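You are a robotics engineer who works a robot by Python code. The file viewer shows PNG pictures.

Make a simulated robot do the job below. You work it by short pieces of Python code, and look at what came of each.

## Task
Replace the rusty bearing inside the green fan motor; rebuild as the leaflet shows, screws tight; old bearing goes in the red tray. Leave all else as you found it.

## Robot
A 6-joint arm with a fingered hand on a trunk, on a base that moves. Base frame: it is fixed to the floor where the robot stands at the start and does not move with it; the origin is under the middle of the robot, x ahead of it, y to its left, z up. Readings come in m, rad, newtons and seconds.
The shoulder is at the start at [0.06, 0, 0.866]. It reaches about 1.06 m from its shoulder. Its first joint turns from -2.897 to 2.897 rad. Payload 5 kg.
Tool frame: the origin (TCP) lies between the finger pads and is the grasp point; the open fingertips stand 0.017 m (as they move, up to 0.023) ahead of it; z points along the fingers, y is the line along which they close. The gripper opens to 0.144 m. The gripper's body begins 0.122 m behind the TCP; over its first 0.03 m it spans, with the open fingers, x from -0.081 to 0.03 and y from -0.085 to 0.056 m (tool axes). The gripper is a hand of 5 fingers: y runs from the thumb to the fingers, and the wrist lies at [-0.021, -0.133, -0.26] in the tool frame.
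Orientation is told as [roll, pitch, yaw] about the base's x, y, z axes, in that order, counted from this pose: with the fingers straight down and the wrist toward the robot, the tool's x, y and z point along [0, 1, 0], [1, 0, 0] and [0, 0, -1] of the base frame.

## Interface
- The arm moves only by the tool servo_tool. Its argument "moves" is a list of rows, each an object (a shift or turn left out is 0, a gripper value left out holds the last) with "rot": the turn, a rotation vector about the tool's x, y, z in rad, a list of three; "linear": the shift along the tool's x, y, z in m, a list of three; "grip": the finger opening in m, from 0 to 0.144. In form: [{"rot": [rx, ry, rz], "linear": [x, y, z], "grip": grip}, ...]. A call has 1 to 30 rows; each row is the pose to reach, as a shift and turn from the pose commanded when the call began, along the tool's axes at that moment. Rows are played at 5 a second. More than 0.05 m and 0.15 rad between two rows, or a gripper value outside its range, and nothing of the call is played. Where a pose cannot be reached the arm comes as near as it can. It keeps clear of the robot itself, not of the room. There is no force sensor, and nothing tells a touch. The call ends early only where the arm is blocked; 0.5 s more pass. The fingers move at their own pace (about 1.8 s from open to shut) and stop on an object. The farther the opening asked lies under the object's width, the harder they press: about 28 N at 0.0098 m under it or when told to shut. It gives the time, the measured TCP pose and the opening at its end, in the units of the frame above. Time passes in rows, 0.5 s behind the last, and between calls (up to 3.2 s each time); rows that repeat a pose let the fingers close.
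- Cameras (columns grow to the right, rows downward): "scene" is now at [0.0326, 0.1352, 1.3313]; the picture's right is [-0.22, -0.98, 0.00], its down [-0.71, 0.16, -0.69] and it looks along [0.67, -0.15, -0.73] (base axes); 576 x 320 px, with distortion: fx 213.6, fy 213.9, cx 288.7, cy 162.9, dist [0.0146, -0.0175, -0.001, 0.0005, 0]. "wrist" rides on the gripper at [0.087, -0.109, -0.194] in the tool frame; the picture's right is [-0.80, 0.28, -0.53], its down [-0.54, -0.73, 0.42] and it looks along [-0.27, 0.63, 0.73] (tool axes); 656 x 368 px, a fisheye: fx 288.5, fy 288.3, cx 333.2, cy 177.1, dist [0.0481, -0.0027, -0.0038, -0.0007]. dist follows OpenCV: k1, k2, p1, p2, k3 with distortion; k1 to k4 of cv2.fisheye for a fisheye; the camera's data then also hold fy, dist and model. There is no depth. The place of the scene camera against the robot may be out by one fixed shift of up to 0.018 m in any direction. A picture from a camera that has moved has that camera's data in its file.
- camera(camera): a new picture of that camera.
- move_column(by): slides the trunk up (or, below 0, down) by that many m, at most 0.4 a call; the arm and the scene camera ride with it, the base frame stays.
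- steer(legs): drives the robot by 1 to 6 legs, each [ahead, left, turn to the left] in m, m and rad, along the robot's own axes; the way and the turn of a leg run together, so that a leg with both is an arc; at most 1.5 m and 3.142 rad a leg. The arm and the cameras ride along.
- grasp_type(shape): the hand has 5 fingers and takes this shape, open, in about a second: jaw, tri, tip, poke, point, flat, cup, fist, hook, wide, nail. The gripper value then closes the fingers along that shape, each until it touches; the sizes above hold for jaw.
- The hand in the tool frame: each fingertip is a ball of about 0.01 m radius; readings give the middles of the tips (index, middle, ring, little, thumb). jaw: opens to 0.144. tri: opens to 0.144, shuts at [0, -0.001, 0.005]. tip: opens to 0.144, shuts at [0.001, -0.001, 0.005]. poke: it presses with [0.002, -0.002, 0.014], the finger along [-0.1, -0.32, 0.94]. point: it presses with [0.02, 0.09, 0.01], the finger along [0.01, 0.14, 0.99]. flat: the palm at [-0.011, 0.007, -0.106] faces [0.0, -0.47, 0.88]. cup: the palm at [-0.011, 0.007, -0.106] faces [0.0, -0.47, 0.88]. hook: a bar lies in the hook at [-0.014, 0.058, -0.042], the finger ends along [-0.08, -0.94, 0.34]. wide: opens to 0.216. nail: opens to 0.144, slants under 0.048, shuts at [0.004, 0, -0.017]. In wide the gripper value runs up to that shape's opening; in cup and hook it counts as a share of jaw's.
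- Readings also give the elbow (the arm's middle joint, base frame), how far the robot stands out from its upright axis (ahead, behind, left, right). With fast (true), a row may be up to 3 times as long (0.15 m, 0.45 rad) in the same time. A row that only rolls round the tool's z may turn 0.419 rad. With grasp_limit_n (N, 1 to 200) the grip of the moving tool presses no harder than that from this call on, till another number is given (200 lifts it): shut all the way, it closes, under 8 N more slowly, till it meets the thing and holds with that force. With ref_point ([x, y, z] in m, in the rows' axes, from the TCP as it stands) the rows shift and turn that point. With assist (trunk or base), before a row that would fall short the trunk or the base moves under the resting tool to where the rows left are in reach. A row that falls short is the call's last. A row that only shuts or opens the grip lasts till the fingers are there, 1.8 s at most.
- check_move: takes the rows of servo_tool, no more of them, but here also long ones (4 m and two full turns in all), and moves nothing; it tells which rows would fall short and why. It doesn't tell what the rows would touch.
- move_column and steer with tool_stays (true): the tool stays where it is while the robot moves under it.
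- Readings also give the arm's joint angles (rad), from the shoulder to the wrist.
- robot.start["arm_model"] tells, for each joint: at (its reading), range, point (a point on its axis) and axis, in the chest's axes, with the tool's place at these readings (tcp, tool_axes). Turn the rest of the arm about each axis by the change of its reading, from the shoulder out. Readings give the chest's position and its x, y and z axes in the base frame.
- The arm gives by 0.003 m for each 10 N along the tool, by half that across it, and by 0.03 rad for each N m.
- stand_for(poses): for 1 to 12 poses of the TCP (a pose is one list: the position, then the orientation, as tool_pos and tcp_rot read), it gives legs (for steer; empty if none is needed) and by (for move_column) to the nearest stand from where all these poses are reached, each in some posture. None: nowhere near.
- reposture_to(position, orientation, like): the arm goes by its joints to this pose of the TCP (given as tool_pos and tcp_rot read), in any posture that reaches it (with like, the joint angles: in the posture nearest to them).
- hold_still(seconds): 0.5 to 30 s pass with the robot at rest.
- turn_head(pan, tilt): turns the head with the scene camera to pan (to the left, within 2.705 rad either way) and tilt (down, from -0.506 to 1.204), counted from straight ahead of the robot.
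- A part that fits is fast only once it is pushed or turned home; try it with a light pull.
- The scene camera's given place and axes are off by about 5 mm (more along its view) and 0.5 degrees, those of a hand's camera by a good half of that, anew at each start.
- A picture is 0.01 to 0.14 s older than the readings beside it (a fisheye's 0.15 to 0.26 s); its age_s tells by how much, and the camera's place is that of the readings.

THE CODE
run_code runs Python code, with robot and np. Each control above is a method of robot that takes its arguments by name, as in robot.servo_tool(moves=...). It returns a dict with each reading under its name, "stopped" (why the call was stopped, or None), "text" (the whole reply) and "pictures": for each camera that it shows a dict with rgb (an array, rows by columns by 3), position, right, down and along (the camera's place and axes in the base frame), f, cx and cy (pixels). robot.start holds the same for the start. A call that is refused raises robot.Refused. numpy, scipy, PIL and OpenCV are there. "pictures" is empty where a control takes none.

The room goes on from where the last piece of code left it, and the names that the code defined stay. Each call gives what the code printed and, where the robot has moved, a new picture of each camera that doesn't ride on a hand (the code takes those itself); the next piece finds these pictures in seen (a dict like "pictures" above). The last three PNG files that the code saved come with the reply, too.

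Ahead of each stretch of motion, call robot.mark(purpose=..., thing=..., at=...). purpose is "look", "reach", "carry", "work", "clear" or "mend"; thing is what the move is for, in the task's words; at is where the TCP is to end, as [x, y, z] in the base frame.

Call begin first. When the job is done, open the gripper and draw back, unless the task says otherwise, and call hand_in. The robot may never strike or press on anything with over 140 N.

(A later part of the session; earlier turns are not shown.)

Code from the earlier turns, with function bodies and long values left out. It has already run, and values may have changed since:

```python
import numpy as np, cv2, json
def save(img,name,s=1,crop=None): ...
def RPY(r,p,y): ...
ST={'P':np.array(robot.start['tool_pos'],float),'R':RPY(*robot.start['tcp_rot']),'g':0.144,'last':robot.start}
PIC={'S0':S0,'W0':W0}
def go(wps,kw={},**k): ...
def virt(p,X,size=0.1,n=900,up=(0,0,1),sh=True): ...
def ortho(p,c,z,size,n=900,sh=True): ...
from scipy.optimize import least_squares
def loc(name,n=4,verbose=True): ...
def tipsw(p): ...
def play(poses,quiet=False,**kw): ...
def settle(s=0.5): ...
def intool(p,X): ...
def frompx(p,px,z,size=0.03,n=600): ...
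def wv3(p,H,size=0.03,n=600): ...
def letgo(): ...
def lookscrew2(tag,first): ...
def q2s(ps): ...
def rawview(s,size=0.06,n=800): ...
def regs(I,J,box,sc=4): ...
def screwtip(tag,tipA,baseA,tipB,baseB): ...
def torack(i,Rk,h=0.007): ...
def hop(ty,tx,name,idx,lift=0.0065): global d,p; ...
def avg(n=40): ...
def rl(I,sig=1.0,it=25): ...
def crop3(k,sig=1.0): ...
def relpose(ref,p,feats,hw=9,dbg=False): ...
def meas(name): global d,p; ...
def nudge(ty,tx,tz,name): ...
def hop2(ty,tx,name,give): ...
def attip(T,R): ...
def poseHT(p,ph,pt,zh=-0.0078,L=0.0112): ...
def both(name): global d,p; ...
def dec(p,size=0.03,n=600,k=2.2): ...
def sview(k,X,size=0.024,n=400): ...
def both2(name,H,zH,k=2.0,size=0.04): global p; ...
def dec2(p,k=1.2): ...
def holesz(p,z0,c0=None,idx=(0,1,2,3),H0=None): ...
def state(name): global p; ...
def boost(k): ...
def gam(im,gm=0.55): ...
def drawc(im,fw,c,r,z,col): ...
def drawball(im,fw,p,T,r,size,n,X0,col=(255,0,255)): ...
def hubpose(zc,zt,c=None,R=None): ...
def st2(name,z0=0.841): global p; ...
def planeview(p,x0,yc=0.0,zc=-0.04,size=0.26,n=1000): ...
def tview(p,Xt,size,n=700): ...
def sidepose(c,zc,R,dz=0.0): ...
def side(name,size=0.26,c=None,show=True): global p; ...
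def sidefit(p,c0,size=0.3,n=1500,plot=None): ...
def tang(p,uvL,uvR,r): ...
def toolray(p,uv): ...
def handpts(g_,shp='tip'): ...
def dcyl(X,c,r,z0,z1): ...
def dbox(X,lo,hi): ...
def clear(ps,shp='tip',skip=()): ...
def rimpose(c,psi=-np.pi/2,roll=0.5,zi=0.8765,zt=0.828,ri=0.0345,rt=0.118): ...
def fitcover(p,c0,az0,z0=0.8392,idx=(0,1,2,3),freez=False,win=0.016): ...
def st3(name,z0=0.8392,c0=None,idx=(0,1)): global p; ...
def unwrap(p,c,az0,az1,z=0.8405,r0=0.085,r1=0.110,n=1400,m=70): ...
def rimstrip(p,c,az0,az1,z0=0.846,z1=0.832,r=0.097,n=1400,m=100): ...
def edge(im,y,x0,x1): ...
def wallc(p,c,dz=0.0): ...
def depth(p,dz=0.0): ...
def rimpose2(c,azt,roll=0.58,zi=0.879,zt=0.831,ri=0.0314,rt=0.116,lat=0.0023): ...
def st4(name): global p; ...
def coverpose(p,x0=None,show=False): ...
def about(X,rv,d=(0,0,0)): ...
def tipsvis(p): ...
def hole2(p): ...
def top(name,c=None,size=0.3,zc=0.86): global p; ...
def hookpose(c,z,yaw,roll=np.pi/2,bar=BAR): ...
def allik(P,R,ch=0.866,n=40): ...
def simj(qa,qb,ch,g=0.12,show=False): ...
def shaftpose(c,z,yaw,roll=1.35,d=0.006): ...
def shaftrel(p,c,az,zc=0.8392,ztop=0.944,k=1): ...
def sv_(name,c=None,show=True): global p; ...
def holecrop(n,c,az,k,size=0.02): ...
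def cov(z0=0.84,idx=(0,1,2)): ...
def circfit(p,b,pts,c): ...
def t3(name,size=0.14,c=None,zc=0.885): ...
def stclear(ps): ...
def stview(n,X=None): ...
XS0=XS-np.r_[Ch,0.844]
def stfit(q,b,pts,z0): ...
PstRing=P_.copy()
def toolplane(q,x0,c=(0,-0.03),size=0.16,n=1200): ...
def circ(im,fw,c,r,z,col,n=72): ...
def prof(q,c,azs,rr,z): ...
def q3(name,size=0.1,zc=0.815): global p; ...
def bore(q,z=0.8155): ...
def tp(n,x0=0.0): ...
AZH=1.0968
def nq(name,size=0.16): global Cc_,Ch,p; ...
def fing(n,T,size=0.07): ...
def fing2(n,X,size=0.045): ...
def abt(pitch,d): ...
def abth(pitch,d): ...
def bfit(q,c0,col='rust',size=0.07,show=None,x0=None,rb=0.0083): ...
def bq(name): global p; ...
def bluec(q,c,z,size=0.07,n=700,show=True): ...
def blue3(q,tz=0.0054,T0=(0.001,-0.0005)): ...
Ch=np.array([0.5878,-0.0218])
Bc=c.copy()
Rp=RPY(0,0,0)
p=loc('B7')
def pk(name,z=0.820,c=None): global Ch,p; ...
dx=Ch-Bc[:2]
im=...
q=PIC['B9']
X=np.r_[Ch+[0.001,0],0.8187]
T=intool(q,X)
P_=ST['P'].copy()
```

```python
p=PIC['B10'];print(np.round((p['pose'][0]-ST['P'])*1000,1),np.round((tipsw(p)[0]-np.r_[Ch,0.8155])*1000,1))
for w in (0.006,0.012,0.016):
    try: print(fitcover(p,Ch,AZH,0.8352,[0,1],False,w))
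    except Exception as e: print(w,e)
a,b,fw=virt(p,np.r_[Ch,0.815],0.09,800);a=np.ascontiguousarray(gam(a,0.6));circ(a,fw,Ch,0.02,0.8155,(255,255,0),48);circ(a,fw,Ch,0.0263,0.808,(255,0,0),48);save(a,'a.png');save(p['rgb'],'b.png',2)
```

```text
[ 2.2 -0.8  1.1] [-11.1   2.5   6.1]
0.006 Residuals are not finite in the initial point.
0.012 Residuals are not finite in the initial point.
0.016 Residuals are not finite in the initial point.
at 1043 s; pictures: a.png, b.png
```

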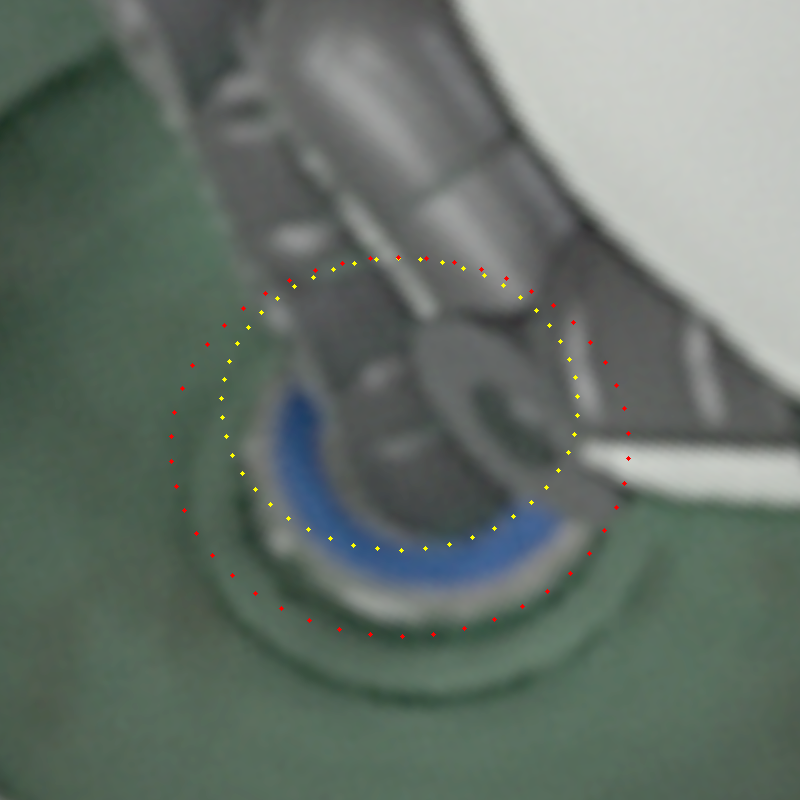

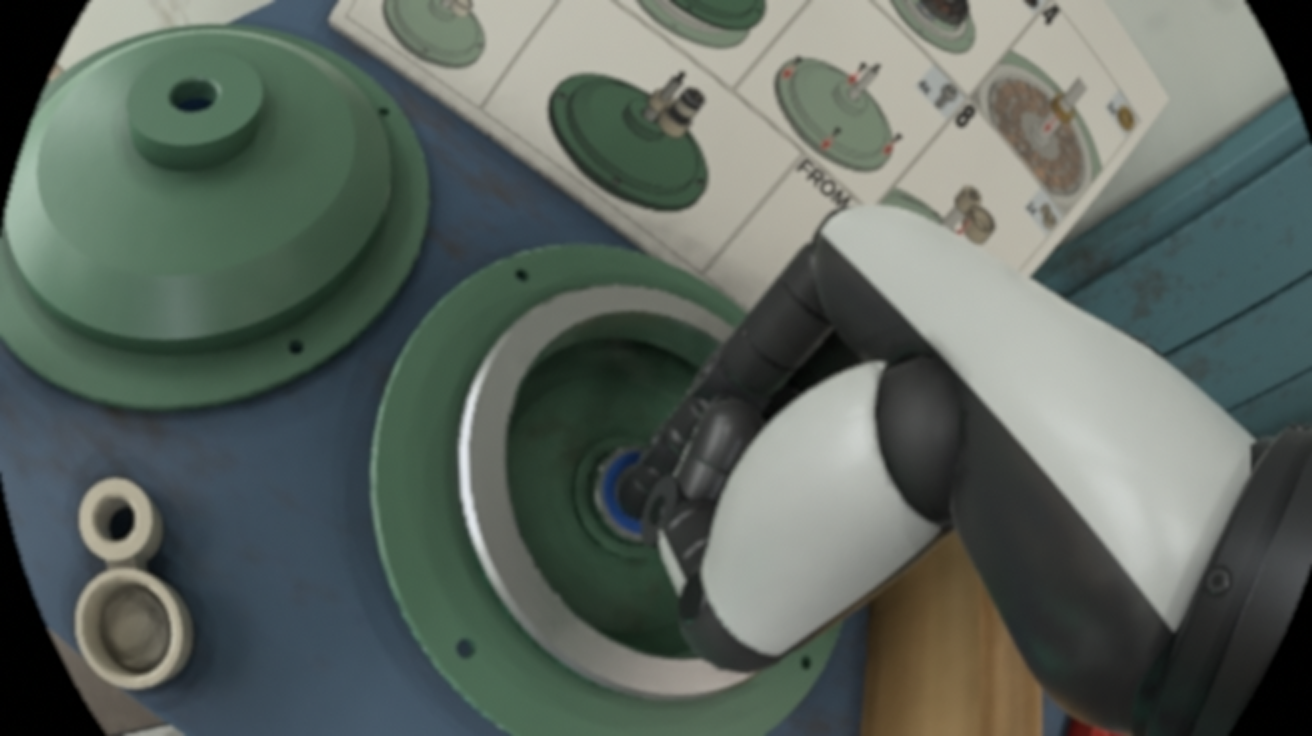

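```python
x,res=fitcover(p,Ch+[-0.008,0.001],AZH,0.8352,[0,1],False,0.014);print(x,res);Ch=x[:2].copy();AZH=x[2]
print(np.round(p['tips'][0]*1000,1),np.round((tipsw(p)[0]-np.r_[Ch,0.8155])*1000,1))
a,b,fw=virt(p,np.r_[Ch,0.815],0.08,800);a=np.ascontiguousarray(gam(a,0.6));circ(a,fw,Ch,0.02,0.8155,(255,255,0),48);circ(a,fw,Ch,0.0263,0.808,(255,0,0),48);save(a,'a.png')
for z in (0.8155,0.817,0.8185):
    X=np.r_[Ch,z];T=intool(p,X);xx=blue3(p,T[2],T[:2]);print(np.round((xx[:2]-Ch)*1000,1))
```

```text
[ 0.5805 -0.0195  1.1007  0.8352] [-0.1  0.3  0.  -0.2  0. ]
[ 4.6 -7.8 -0.1] [-3.8  0.1  6.1]
centre [ 0.5811 -0.0206  0.8159] tool [ 3.4 -3.5  5.6] tilt deg [-10.8   8.5] 46 0.1
[ 0.5 -1.1]
centre [ 0.5804 -0.0201  0.8173] tool [ 3.8 -4.1  4.2] tilt deg [-10.9  10.3] 44 0.12
[-0.1 -0.7]
centre [ 0.5798 -0.0197  0.8188] tool [ 4.2 -4.7  2.7] tilt deg [-11.4  11.9] 42 0.13
[-0.7 -0.2]
at 1043 s; pictures: a.png
```

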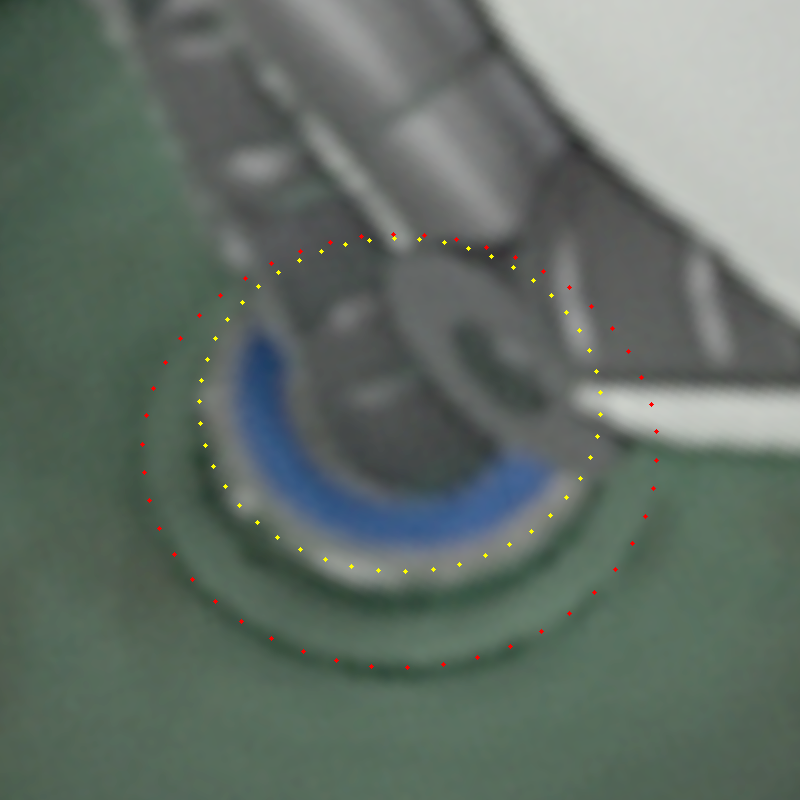

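```python
P_=ST['P'].copy()
r=play([(P_+d,Rp,None) for d in ([0.002,0,0.001],[0.003,0,0.004],[0.003,0,0.010],[0.002,0,0.018],[0.001,0,0.022])],grasp_limit_n=1);settle()
p=loc('B11',verbose=False);x,res=fitcover(p,Ch,AZH,0.8352,[0,1],False,0.014);print(x,res);Ch=x[:2].copy();AZH=x[2]
print(np.round(p['tips'][0]*1000,1),np.round((tipsw(p)[0]-np.r_[Ch,0.8155])*1000,1))
a,b,fw=virt(p,np.r_[Ch,0.815],0.08,800);a=np.ascontiguousarray(gam(a,0.6));circ(a,fw,Ch,0.02,0.8155,(255,255,0),48);circ(a,fw,Ch,0.0263,0.808,(255,0,0),48);save(a,'a.png')
for z in (0.8155,0.818):
    X=np.r_[Ch,z];T=intool(p,X);xx=blue3(p,T[2],T[:2]);print(np.round((xx[:2]-Ch)*1000,1))
```

```text
t 1044.7 pos [0.5824, -0.022, 0.8429] rot [0.003, -0.004, -0.005] w 0.0004 | err mm [-0.9  1.1  0.5] mrad [ 3. -4. -5.] stopped None
[ 0.5805 -0.0194  1.0986  0.8352] [-0.1  0.4  0.  -0.2  0. ]
[ 3.1 -0.4  4.2] [ 2.5 -0.4 21.5]
centre [ 0.5804 -0.0196  0.8152] tool [ 3.3 -3.  26. ] tilt deg [ 0.6 -2.1] 61 0.14
[-0.  -0.1]
centre [ 0.5803 -0.0194  0.8157] tool [ 3.5 -3.1 25.5] tilt deg [ 0.6 -1.9] 59 0.18
[-0.2  0. ]
at 1045 s; pictures: scene, a.png
```

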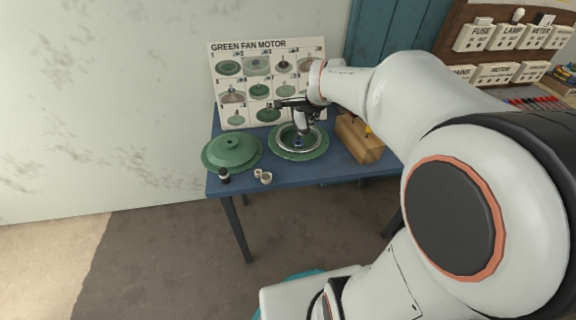

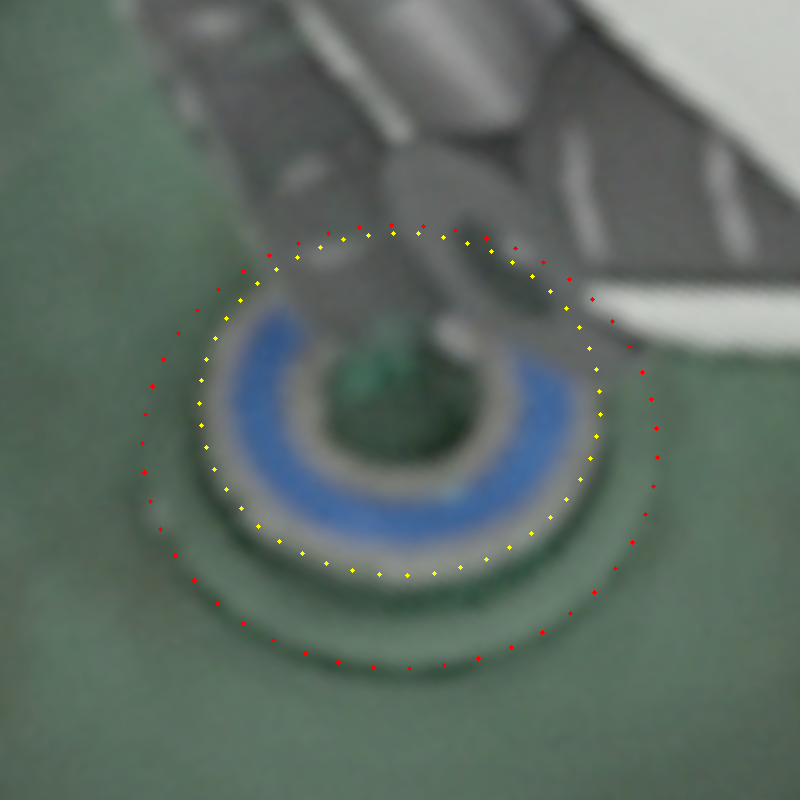

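```python
Pp=np.r_[ST['P'][:2]+[-0.0023,0.0004],0.8145]
robot.mark(purpose='work',thing='new bearing',at=[*Pp[:2],0.822])
r=go([(Pp+[0,0,0.011],Rp,None,0.008),(Pp,Rp,None,0.004)],blend=0.002)
p=loc('B12',verbose=False);x,res=fitcover(p,Ch,AZH,0.8352,[0,1],False,0.014);print(x,res,'give',np.round((p['pose'][0]-ST['P'])*1000,1))
print(np.round(p['tips'][0]*1000,1),np.round((tipsw(p)[0]-np.r_[x[:2],0.8155])*1000,1))
a,b,fw=virt(p,np.r_[Ch,0.815],0.08,800);a=np.ascontiguousarray(gam(a,0.6));circ(a,fw,x[:2],0.02,0.8155,(255,255,0),48);circ(a,fw,x[:2],0.0263,0.808,(255,0,0),48);save(a,'a.png')
```

```text
t 1047.1 pos [0.5812, -0.0234, 0.8209] rot [0.004, -0.01, -0.005] w 0.0004 | err mm [ 0.2 -0.7  6.4] mrad [  4. -10.  -5.] stopped None
[ 0.5805 -0.0197  1.0991  0.8352] [-0.1  0.2  0.  -0.1  0. ] give [ 1.1 -1.   6.8]
[ 3.6 -3.6  3.2] [-2.  -0.4  2.5]
at 1047 s; pictures: scene, a.png
```

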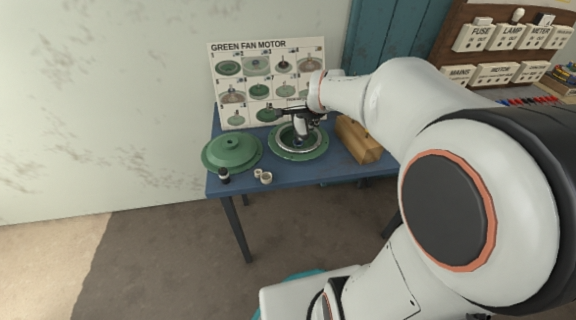

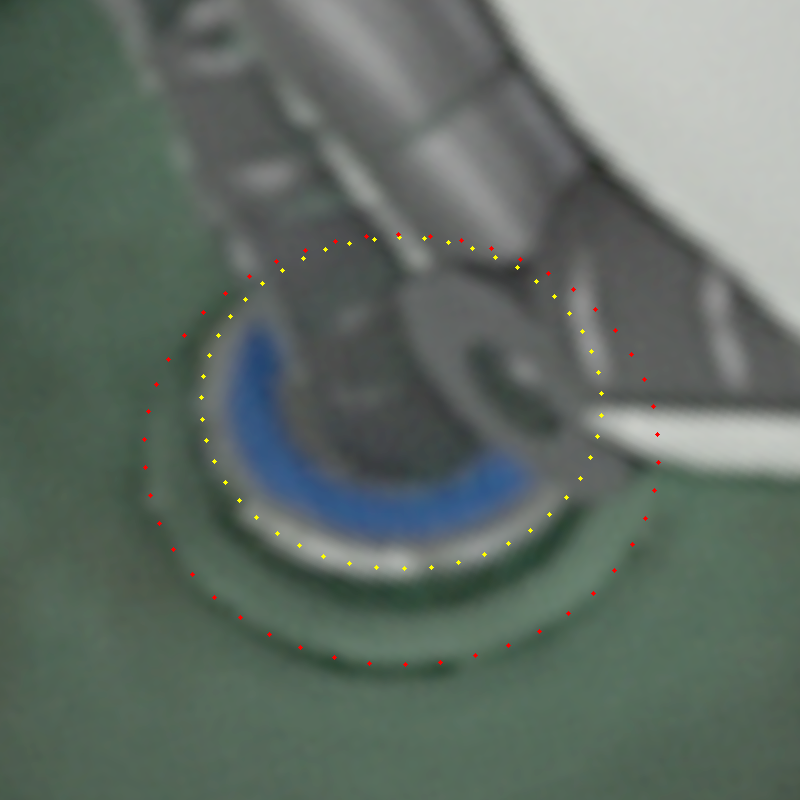

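```python
Ch=x[:2].copy();AZH=x[2]
P_=ST['P'].copy()
r=play([(P_+d,Rp,None) for d in ([0,0,0.005],[-0.002,0,0.0075],[-0.0045,0,0.008],[-0.006,0,0.009],[-0.007,0,0.0102])]);settle()
p=loc('B13',verbose=False);x,res=fitcover(p,Ch,AZH,0.8352,[0,1],False,0.014);print(x,res,'give',np.round((p['pose'][0]-ST['P'])*1000,1));Ch=x[:2].copy()
print(np.round(p['tips'][0]*1000,1),np.round((tipsw(p)[0]-np.r_[x[:2],0.8155])*1000,1))
a,b,fw=virt(p,np.r_[Ch,0.815],0.08,800);a=np.ascontiguousarray(gam(a,0.6));circ(a,fw,x[:2],0.02,0.8155,(255,255,0),48);circ(a,fw,x[:2],0.0263,0.808,(255,0,0),48);save(a,'a.png')
for q in (PIC['B12'],p):
    X=np.r_[Ch,0.8155];T=intool(q,X);xx=blue3(q,T[2],T[:2])
```

```text
t 1048.6 pos [0.5733, -0.0217, 0.8276] rot [0.005, -0.002, -0.005] w 0.0004 | err mm [-0.7  1.   2.9] mrad [ 5. -2. -5.] stopped None
[ 0.5804 -0.0194  1.1002  0.8352] [-0.1  0.3  0.  -0.2  0. ] give [-0.2 -0.   0.6]
[2.9 5.2 5.5] [-1.4 -0.5  4.4]
centre [ 0.5817 -0.0201  0.8155] tool [ 3.6 -0.5  5.7] tilt deg [-1.5  4.3] 45 0.12
centre [ 0.5818 -0.0208  0.8154] tool [ 2.  8. 10.] tilt deg [-3.2  3.7] 47 0.17
at 1049 s; pictures: scene, a.png
```

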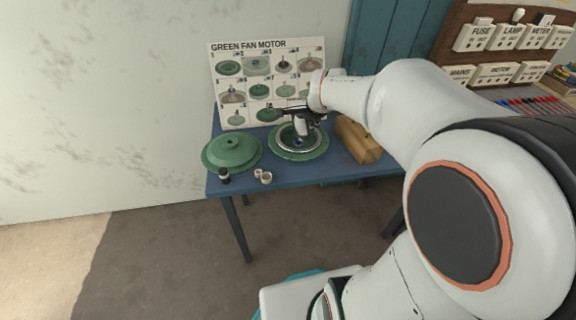

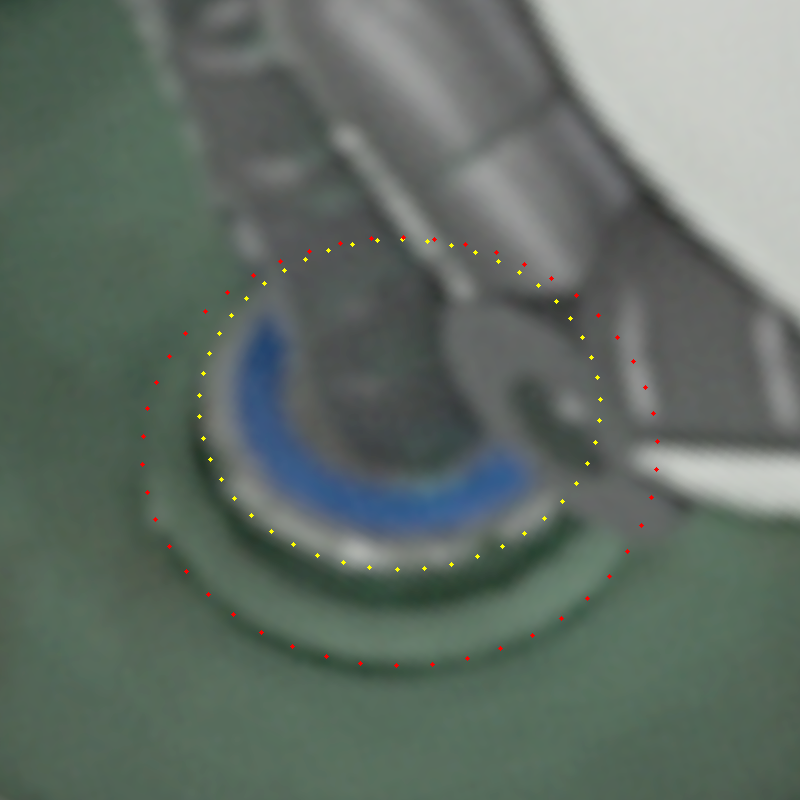

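```python
P_=ST['P'].copy();Pt_=np.array([Ch[0]+0.0300,Ch[1]-0.0027,0.8195])
robot.mark(purpose='work',thing='new bearing',at=(Pt_+[-0.005,0,0.004]).tolist())
r=go([(P_+[0.006,0,0.003],Rp,None,0.006),(P_+[0.007,0,0.013],Rp,None,0.008),(Pt_+[0,0,0.016],Rp,None,0.015),(Pt_,Rp,None,0.006),(Pt_+[-0.0065,0,0],Rp,None,0.003)],blend=0.003,kw=dict(grasp_limit_n=5));settle()
def tt_(name):
    global p,Ch,AZH
    p=loc(name,verbose=False);x,res=fitcover(p,Ch,AZH,0.8352,[0,1],False,0.014);Ch=x[:2].copy();AZH=x[2];print(name,np.round(x,4),'give',np.round((p['pose'][0]-ST['P'])*1000,1),np.round(p['tips'][0]*1000,1),np.round((tipsw(p)[0]-np.r_[x[:2],0.8155])*1000,1))
    a,b,fw=virt(p,np.r_[Ch,0.815],0.08,700);a=np.ascontiguousarray(gam(a,0.6));circ(a,fw,x[:2],0.02,0.8155,(255,255,0),48)
    X=np.r_[Ch,0.8155];T=intool(p,X);xx=blue3(p,T[2],T[:2]);return a
a=tt_('B14')
r=play([(Pt_+d,Rp,None) for d in ([-0.007,0,0.0015],[-0.0075,0,0.003],[-0.008,0,0.0042])]);settle()
save(np.hstack([a,tt_('B15')]),'a.png')
```

```text
t 1052.0 pos [0.603, -0.0223, 0.8203] rot [0.003, -0.004, -0.003] w 0.0004 | err mm [-0.9 -0.2  0.8] mrad [ 3. -4. -3.] stopped None
B14 [ 0.5805 -0.0198  1.1022  0.8352] give [ 0.9 -0.4  0.7] [3.  2.5 5.4] [26.8  0.4 -0.7]
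centre [ 0.5801 -0.0199  0.8162] tool [  2.5 -24.8   3.9] tilt deg [ 0.2 -2. ] 70 0.17
t 1053.7 pos [0.6035, -0.0225, 0.8241] rot [0.004, -0.003, -0.005] w 0.0004 | err mm [ 1.1 -0.4  0.4] mrad [ 4. -3. -5.] stopped None
B15 [ 0.5793 -0.0198  1.103   0.8352] give [ 0.5  0.3 -0.9] [2.4 2.6 4.6] [26.3  0.5  2.7]
centre [ 0.5783 -0.0198  0.8168] tool [  1.8 -24.7   6. ] tilt deg [-3.3 -0.2] 71 0.19
at 1054 s; pictures: scene, a.png
```

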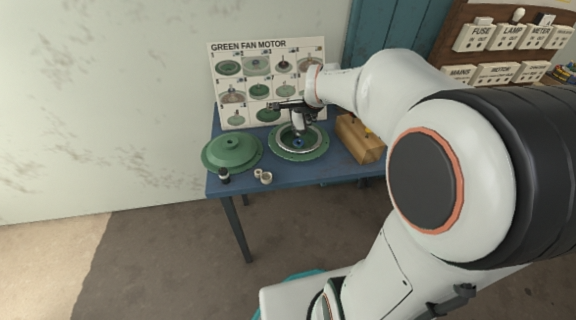

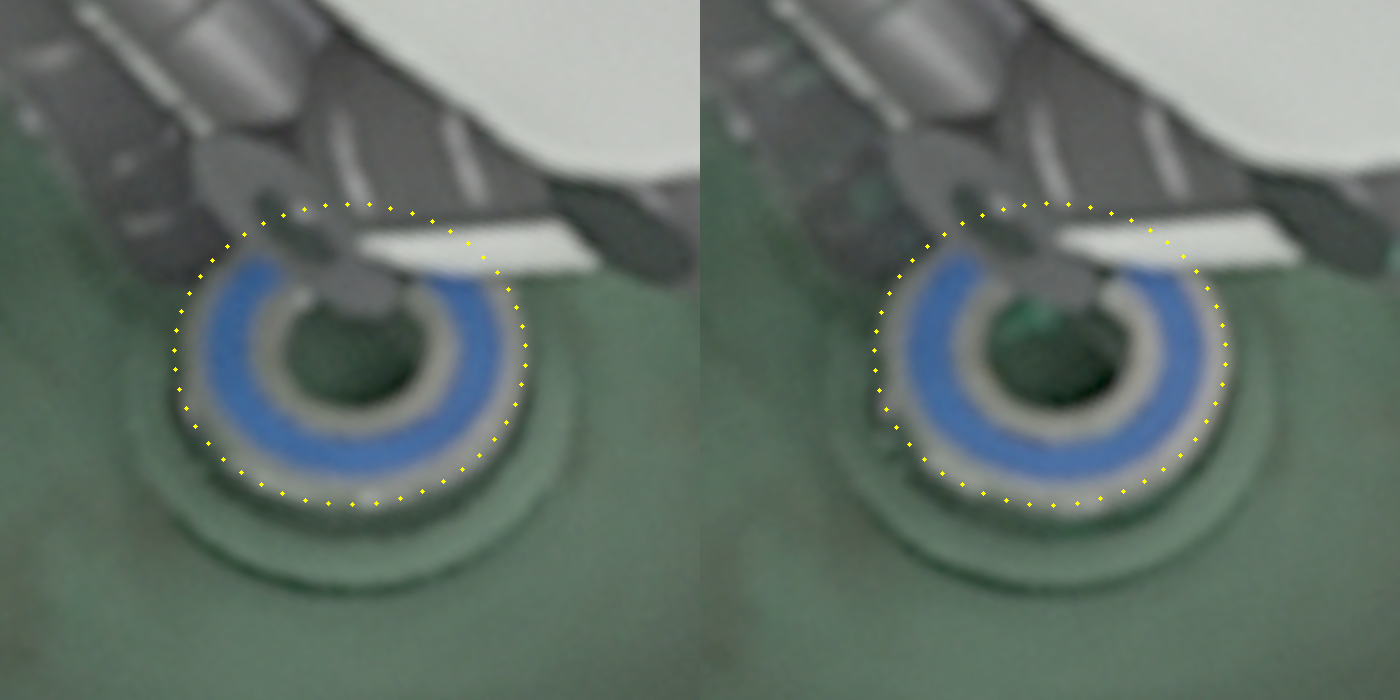

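```python
names=list(PIC.keys())
for n in names[:70]:
    q=PIC[n]
    if 'tcp' in q and 'cmd' in q and q['tcp'][2]<1.0 and abs(q['tcp'][0]-0.535)<0.02 and abs(q['tcp'][1]+0.05)<0.04: print(n,np.round(q['tcp']*1000,1),np.round((q['tcp']-q['cmd'][0])*1000,1),np.round(q['tips'][[0,4]]*1000,1).tolist())
ims=[]
for n in ('X2','X3','X4','X5'):
    q=PIC[n];im,b,fw=virt(q,(0.5903-0.052,-0.0208+0.037,0.843),0.05,400);im=np.ascontiguousarray(gam(im,0.6));cv2.putText(im,n,(5,20),0,0.7,(255,0,0),2);ims.append(im)
ims2=[]
for n in ('X2','X3','X4','X5'):
    q=PIC[n];im,b,fw=virt(q,(0.5903,-0.0208,0.87),0.09,400);ims2.append(gam(im,0.6))
save(np.vstack([np.hstack(ims),np.hstack(ims2)]),'a.png')
```

```text
W3 [533.  -68.  944.6] [0.8 0.1 1.6] [[11.9, 34.5, 6.5], [0.2, -36.3, 5.3]]
W4 [533.3 -68.5 944.5] [ 1.1 -0.4  1.5] [[13.0, 19.9, 6.5], [0.0, -20.8, 3.5]]
W5 [532.2 -70.  973.2] [ 0.  -1.9  0.2] [[13.7, 19.3, 5.7], [0.0, -20.8, 3.5]]
W9 [539.5 -34.1 921.2] [1.7 0.1 1.7] [[11.6, 32.7, 4.7], [0.0, -34.4, 4.2]]
W10 [538.6 -35.3 918.5] [ 0.8 -1.1  1.3] [[12.1, 16.5, 4.9], [0.2, -17.7, 3.2]]
W11 [538.5 -34.7 937.9] [ 0.7 -0.5  0.7] [[12.1, 16.5, 4.9], [0.3, -17.3, 2.9]]
at 1054 s; pictures: a.png
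```

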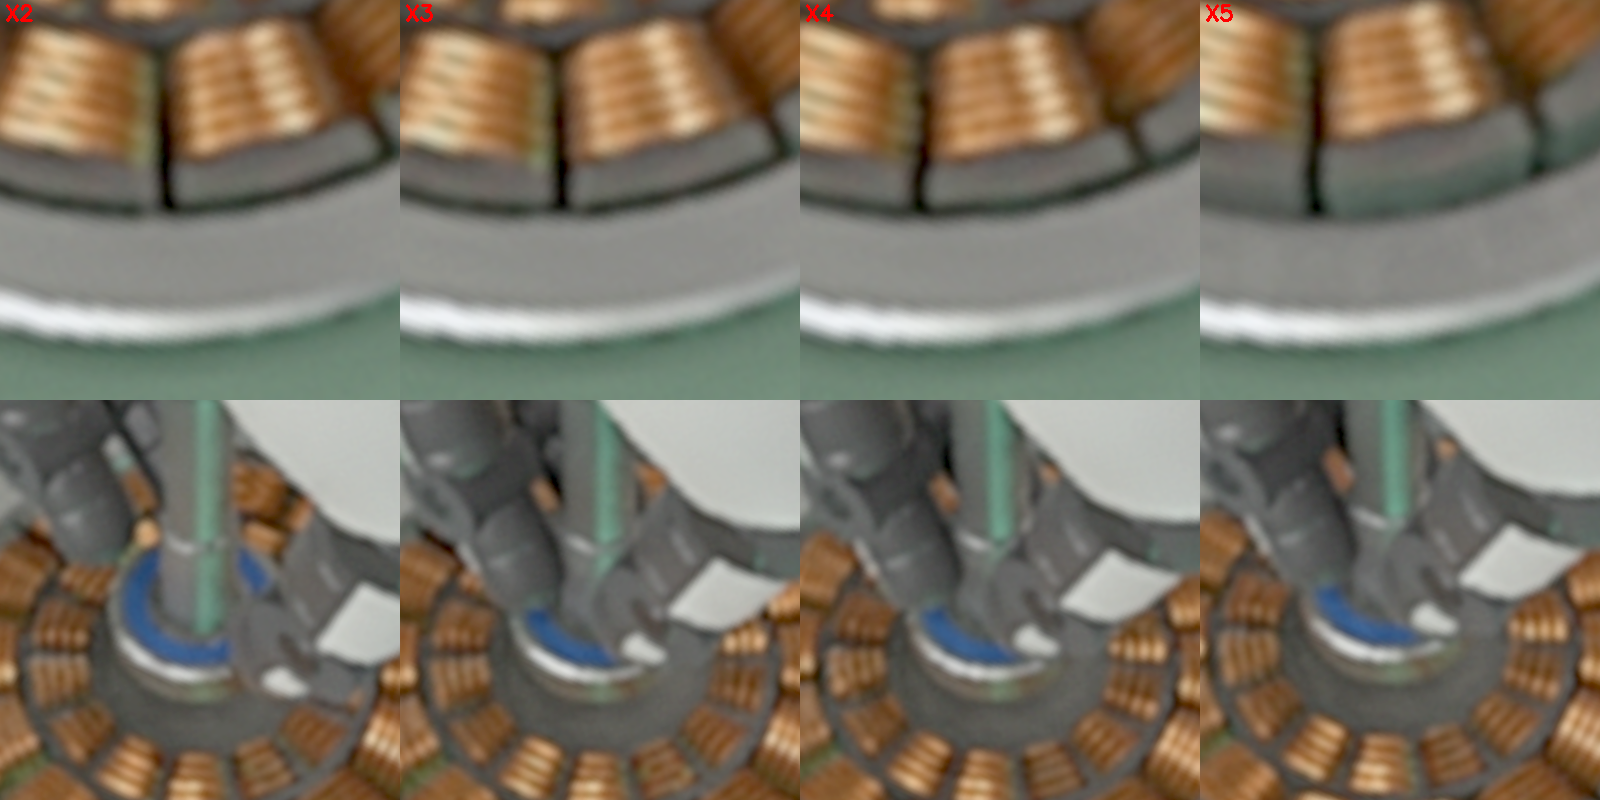

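```python
P_=ST['P'].copy();Pp=np.array([Ch[0]+0.0012,Ch[1]-0.0029,0.8100])
robot.mark(purpose='work',thing='new bearing',at=[*Pp[:2],0.822])
r=go([(P_+[-0.001,0,0.004],Rp,None,0.003),(P_+[0.006,0,0.006],Rp,None,0.005),(P_+[0.004,0,0.015],Rp,None,0.008),(Pp+[0,0,0.026],Rp,None,0.012),(Pp+[0,0,0.014],Rp,None,0.006),(Pp,Rp,None,0.004)],blend=0.003,kw=dict(grasp_limit_n=1))
a=tt_('B16');save(a,'a.png')
```

```text
t 1057.7 pos [0.5823, -0.0242, 0.8192] rot [0.005, -0.008, -0.007] w 0.0004 | err mm [ 1.8 -1.5  9.2] mrad [ 5. -8. -7.] stopped None
B16 [ 0.5793 -0.0196  1.1011  0.8352] give [ 1.7 -1.1 10.2] [ 4.  -4.3  2.9] [-1.4 -0.3  1.8]
centre [ 0.5807 -0.0202  0.8156] tool [ 3.6 -1.5  4.6] tilt deg [-0.  6.] 45 0.12
at 1058 s; pictures: scene, a.png
```

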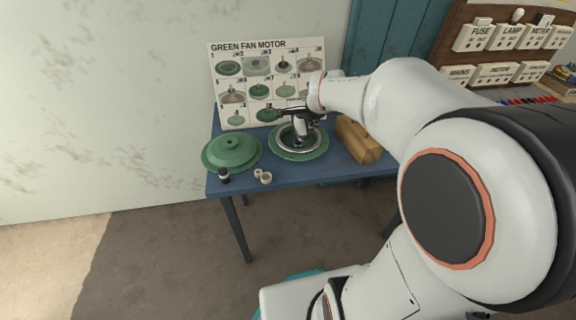

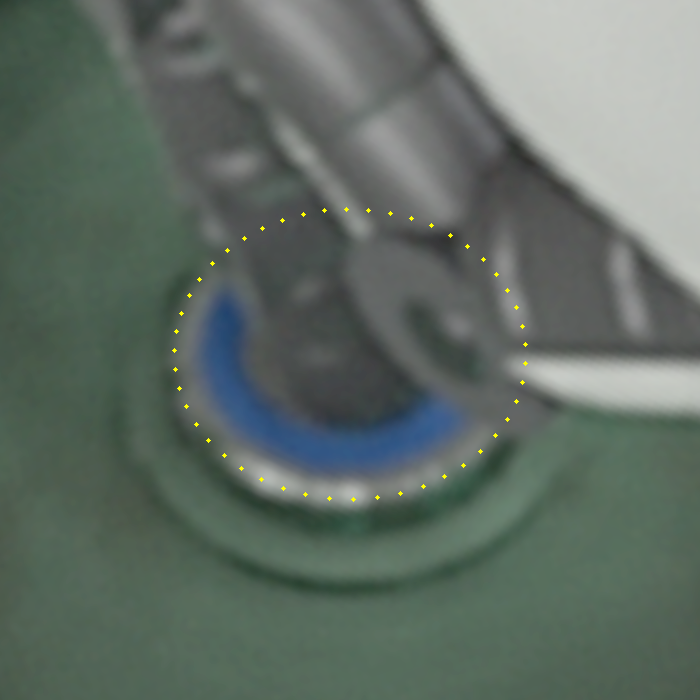

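```python
Pt_=np.array([Ch[0]+0.0300,Ch[1]-0.0027,0.8195])
robot.mark(purpose='work',thing='new bearing',at=(Pt_+[-0.005,0,0.004]).tolist())
r=go([(Pp+[0,0,0.026],Rp,None,0.009),(Pt_+[0,0,0.016],Rp,None,0.015),(Pt_,Rp,None,0.006),(Pt_+[-0.0062,0,0],Rp,None,0.003)],blend=0.003,kw=dict(grasp_limit_n=4));settle()
a=tt_('B17')
r=play([(Pt_+d,Rp,None) for d in ([-0.0065,0,0.0015],[-0.007,0,0.003],[-0.0073,0,0.0045])]);settle()
save(np.hstack([a,tt_('B18')]),'a.png')
```

```text
t 1060.5 pos [0.6057, -0.0207, 0.8218] rot [0.003, -0.007, -0.007] w 0.0004 | err mm [2.6 1.6 2.3] mrad [ 3. -7. -7.] stopped None
B17 [ 0.58   -0.0198  1.1009  0.8352] give [ 2.  -0.1  0.7] [2.5 1.  4.8] [26.2 -0.1 -0.1]
centre [ 0.5798 -0.0198  0.8155] tool [  2.5 -25.4   4.5] tilt deg [-0.3 -1. ] 70 0.16
t 1062.2 pos [0.6023, -0.0227, 0.8243] rot [0.004, -0.002, -0.005] w 0.0004 | err mm [ 0.3 -0.4  0.3] mrad [ 4. -2. -5.] stopped None
B18 [ 0.5778 -0.0197  1.1053  0.8352] give [ 0.7  0.3 -1.2] [3.2 0.6 5. ] [25.6  0.9  2.3]
centre [ 0.5768 -0.0198  0.8168] tool [  2.  -26.    5.9] tilt deg [-4.9 -0.1] 72 0.15
at 1063 s; pictures: scene, a.png
```

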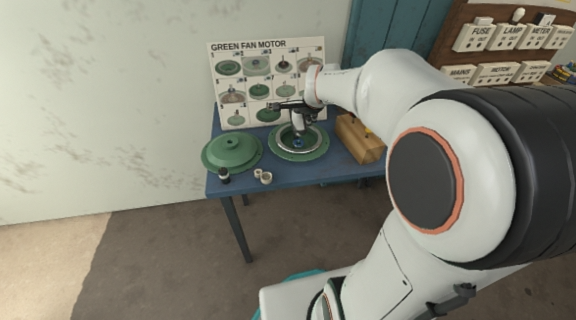

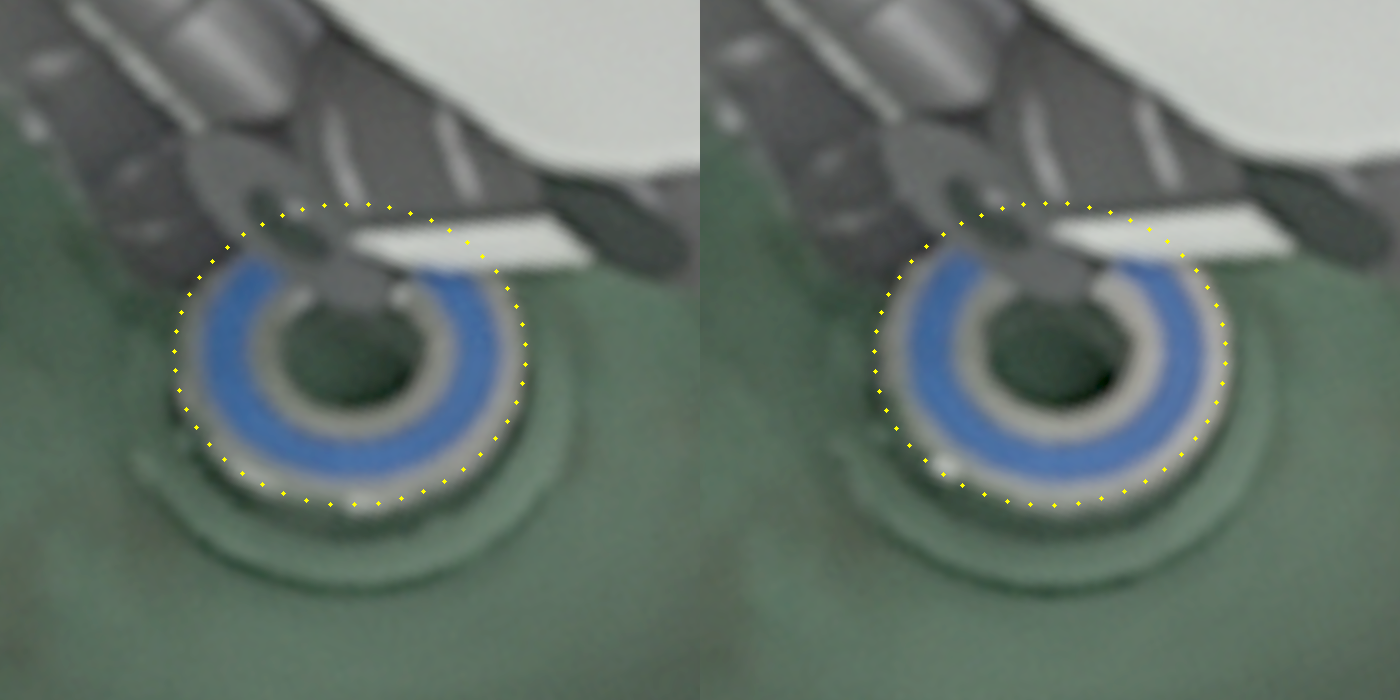

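```python
P_=ST['P'].copy();Pp=np.array([Ch[0]+0.0008,Ch[1]-0.0029,0.8145])
robot.mark(purpose='work',thing='new bearing',at=[*Pp[:2],0.822])
r=go([(P_+[0.005,0,0.002],Rp,None,0.004),(P_+[0.004,0,0.012],Rp,None,0.008),(Pp+[0,0,0.021],Rp,None,0.012),(Pp+[0,0,0.010],Rp,None,0.006),(Pp,Rp,None,0.004)],blend=0.003,kw=dict(grasp_limit_n=1))
Rh=RPY(0,0,-0.5);tipp=np.array([0.003,0,0.004])
def fp(X,R): return np.array(X)-R@tipp
X1=np.r_[Ch+0.053*np.array([np.cos(np.radians(176)),np.sin(np.radians(176))]),0.838]
robot.mark(purpose='reach',thing='fan motor housing',at=fp(X1,Rh).tolist())
r=go([(Pp+[0,0,0.024],Rp,None,0.012),(fp(X1,Rh),Rh,None,0.012)],blend=0.008,kw=dict(grasp_limit_n=12));settle()
p=loc('B19',verbose=False);x,res=fitcover(p,Ch,AZH,0.8352,[0,1],False,0.014);print(x,res,np.round(p['tips'][0]*1000,1),tipsw(p)[0],np.linalg.norm(tipsw(p)[0][:2]-x[:2]))
X=np.r_[x[:2],0.8155];T=intool(p,X);xx=blue3(p,T[2],T[:2]);save(p['rgb'],'a.png',2)
```

```text
t 1065.8 pos [0.5794, -0.0243, 0.8215] rot [0.005, -0.01, -0.004] w 0.0004 | err mm [ 0.8 -1.7  7. ] mrad [  5. -10.  -4.] stopped None
t 1067.9 pos [0.5225, -0.0183, 0.8416] rot [0.002, 0.001, -0.499] w 0.0004 | err mm [-1.   0.3 -0.4] mrad [ 2. -0.  1.] stopped None
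[ 0.5778 -0.0196  1.1019  0.8352] [ 0.   0.2 -0.1 -0.1  0. ] [ 4.1 -2.4  4.4] [ 0.5222 -0.0137  0.8367] 0.05592210700391278
centre [ 0.5787 -0.02    0.815 ] tool [25.5 50.2 26.1] tilt deg [-0.3  0.1] 90 0.07
at 1068 s; pictures: scene, a.png
```

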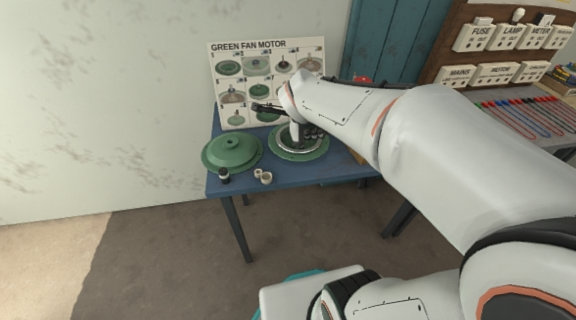

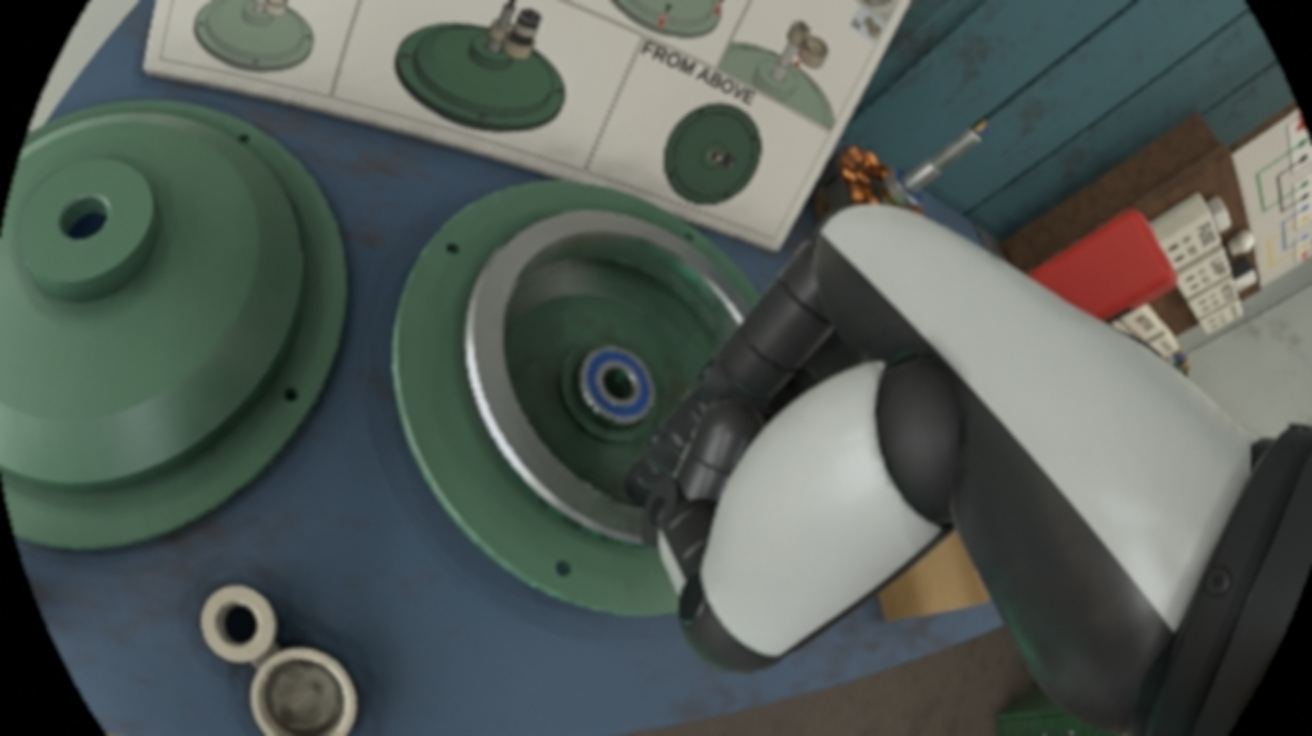

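```python
Ch=x[:2].copy();AZH=x[2]
P_=ST['P'].copy();robot.mark(purpose='work',thing='fan motor housing',at=(P_+[-0.019,0.031,0]).tolist())
r=go([(P_+[-0.003,0.001,0],Rh,None,0.004),(P_+[-0.012,0.016,0],Rh,None,0.005)],blend=0.002);settle()
def hq(name,c,az):
    global p,Ch,AZH
    p=loc(name,verbose=False)
    im,b=ortho(p,c,0.8352,0.26,900);im=np.ascontiguousarray(gam(im,0.8))
    try:
        x,res=fitcover(p,np.array(c),az,0.8352,[0,1],False,0.02);Ch=x[:2].copy();AZH=x[2];print(np.round(x,4),round(np.degrees(x[2]),1),res)
        for i in range(4):
            h=x[:2]+0.097*np.array([np.cos(x[2]+i*np.pi/2),np.sin(x[2]+i*np.pi/2)]);cv2.circle(im,(int(449.5-(h[1]-c[1])/0.26*900),int(449.5-(h[0]-c[0])/0.26*900)),14,(255,0,0),1)
    except Exception as e: print(e)
    T=tipsw(p)[0];print('tip',T,np.round(p['tips'][0]*1000,1),'r',np.linalg.norm(T[:2]-Ch),'az',np.degrees(np.arctan2(*(T[:2]-Ch)[::-1])));save(im,'a.png')
hq('B20',Ch+[-0.009,0.005],AZH-0.12)
```

```text
t 1070.3 pos [0.5121, -0.0032, 0.8422] rot [0.0, -0.001, -0.496] w 0.0004 | err mm [ 0.6 -0.6  0.2] mrad [-0. -1.  4.] stopped None
Residuals are not finite in the initial point.
tip [ 0.5134 -0.0007  0.8363] [ 2.4 -0.3  4.4] r 0.06710689679861503 az 163.68280266416522
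at 1071 s; pictures: scene, a.png
```

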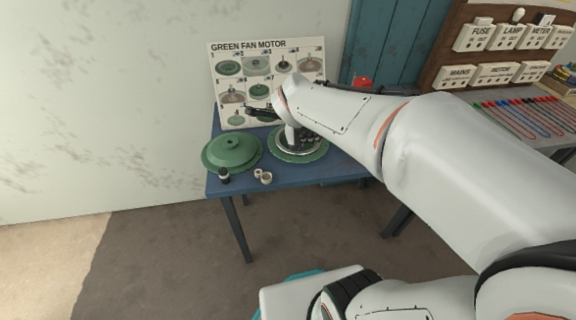

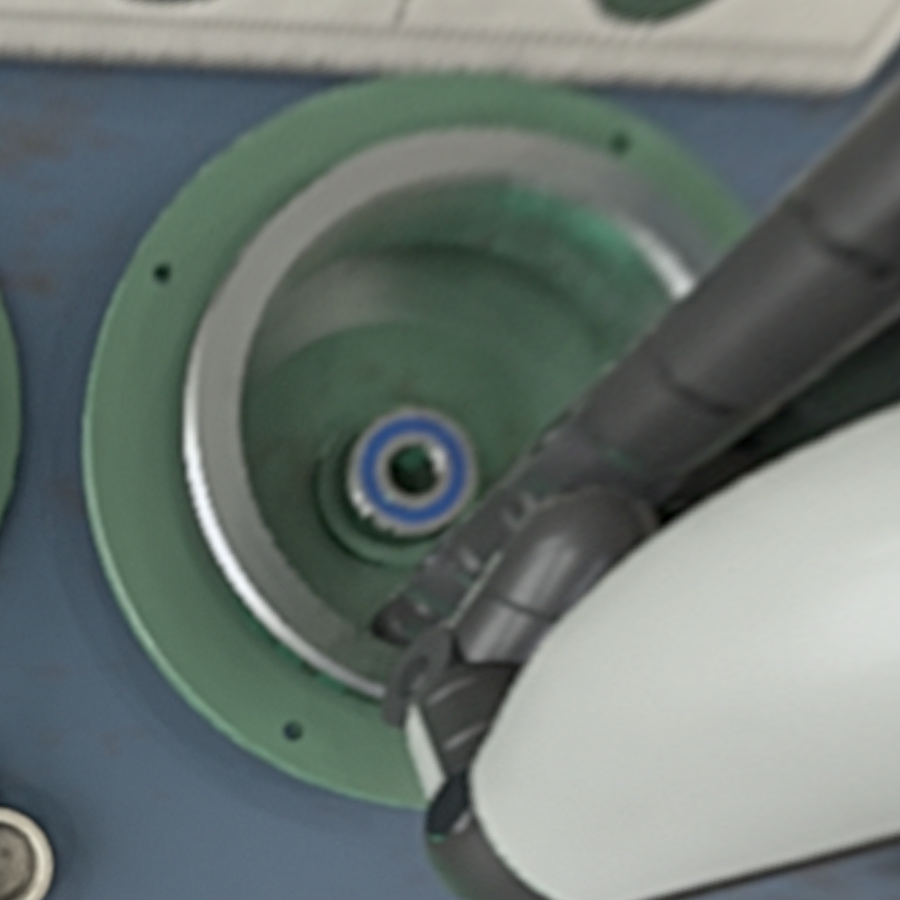

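```python
P_=ST['P'].copy();Rh=RPY(0,0,-0.6)
r=go([(P_+[-0.0055,0.014,0],RPY(0,0,-0.55),None,0.006),(P_+[-0.009,0.031,0],Rh,None,0.006)],blend=0.005);settle()
hq('B21',np.array([0.555,-0.005]),np.radians(53))
```

```text
t 1072.8 pos [0.502, 0.0279, 0.8432] rot [0.0, -0.003, -0.598] w 0.0004 | err mm [-0.5 -0.5  1.2] mrad [-2. -2.  2.] stopped None
Residuals are not finite in the initial point.
tip [0.5037 0.0302 0.8365] [2.4 0.1 5.3] r 0.08925016868781896 az 146.11433805524013
at 1073 s; pictures: scene, a.png
```

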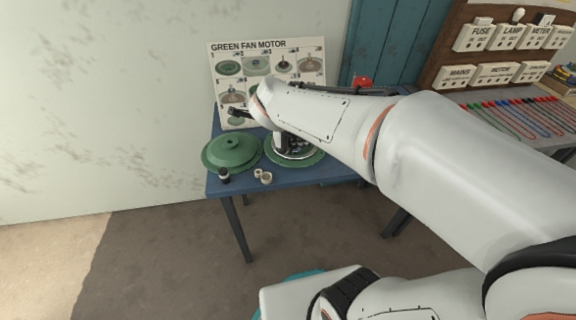

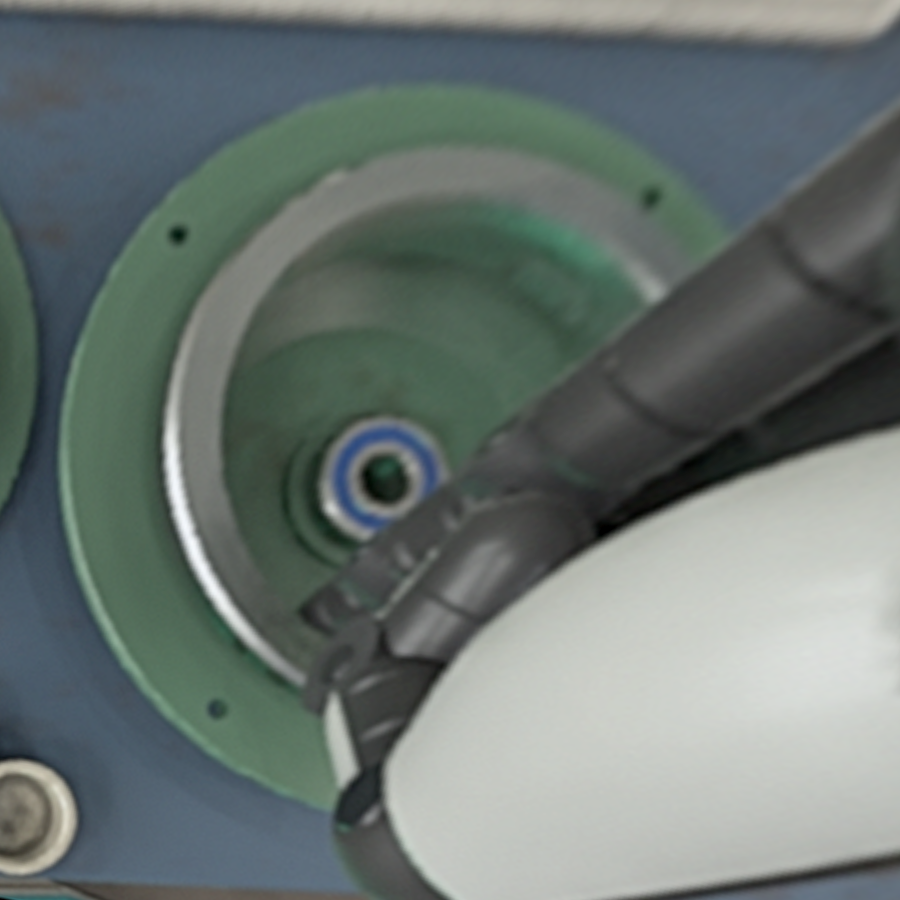

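```python
def holec(q,h,z,win=0.016,n=160):
    im,b=ortho(q,h[:2],z,win,n,sh=False);f=cv2.GaussianBlur(im.astype(np.float32),(0,0),n*0.0006/win)
    yy,xx=np.mgrid[:n,:n];g=f[...,1];A=np.c_[np.ones(n*n),xx.ravel(),yy.ravel()];w=np.ones(n*n,bool)
    for it in range(3):
        co=np.linalg.lstsq(A[w],g.ravel()[w],rcond=None)[0];d=(A@co).reshape(n,n)-g;w=(np.abs(d)<2*np.std(d.ravel()[w])).ravel()
    ds=cv2.GaussianBlur(d,(0,0),n*0.001/win);m=int(n*0.002/win);ds[:m]=0;ds[-m:]=0;ds[:,:m]=0;ds[:,-m:]=0;j,i=np.unravel_index(ds.argmax(),ds.shape)
    W=np.maximum(d-0.4*d[j,i],0)*((xx-i)**2+(yy-j)**2<(n*0.0042/win)**2)
    return b((W*xx).sum()/W.sum(),(W*yy).sum()/W.sum())
def fith(q,c0,az0,z0=0.8352,idx=(0,1),win=0.014):
    H=lambda c,az:np.array([[c[0]+0.097*np.cos(az+i*np.pi/2),c[1]+0.097*np.sin(az+i*np.pi/2),z0] for i in idx])
    X=np.array([holec(q,h,z0,win) for h in H(c0,az0)])
    s_=least_squares(lambda d:(H(d[:2],d[2])-X)[:,:2].ravel()*1000,np.r_[c0,az0],x_scale=[1e-3,1e-3,1e-2]);return s_.x,np.round(s_.fun,2)
x,res=fith(p,np.array([0.5541,-0.0007]),np.radians(49.7),idx=(0,1,3));print(x,np.degrees(x[2]),res);Ch=x[:2].copy();AZH=x[2];Cc_=Ch.copy()
X=np.r_[Ch,0.8155];T=intool(p,X);blue3(p,T[2],T[:2])
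print(XS0,PstRing)
```

```text
[ 0.5539 -0.0003  0.8651] 49.56433721996545 [-0.23  0.01  0.13  0.11  0.11 -0.12]
centre [ 0.5552 -0.0019  0.8145] tool [ 4.9 60.7 27.4] tilt deg [0.1 0.3] 72 0.09
[[ 0.0492  0.0372  0.    ]
 [ 0.0282  0.0554  0.    ]
 [ 0.0009  0.0627  0.    ]
 [-0.0261  0.0556  0.    ]
 [-0.047   0.0395  0.    ]
 [-0.0608  0.0154  0.    ]
 [-0.0611 -0.0127  0.    ]
 [-0.048  -0.0374  0.    ]
 [-0.0273 -0.0543  0.    ]
 [ 0.027   0.0217  0.0027]
 [ 0.015   0.0309  0.0027]
 [ 0.      0.0351  0.0027]
 [-0.0141  0.0315  0.0027]
 [-0.0257  0.0221  0.0027]
 [-0.0331  0.0082  0.0027]
 [-0.0337 -0.0064  0.0027]
 [-0.0277 -0.02    0.0027]
 [-0.0009  0.0048  0.0985]
 [-0.003   0.0076  0.057 ]] [ 0.7644 -0.2905  0.895 ]
at 1073 s; pictures: none, as the robot has not moved
```

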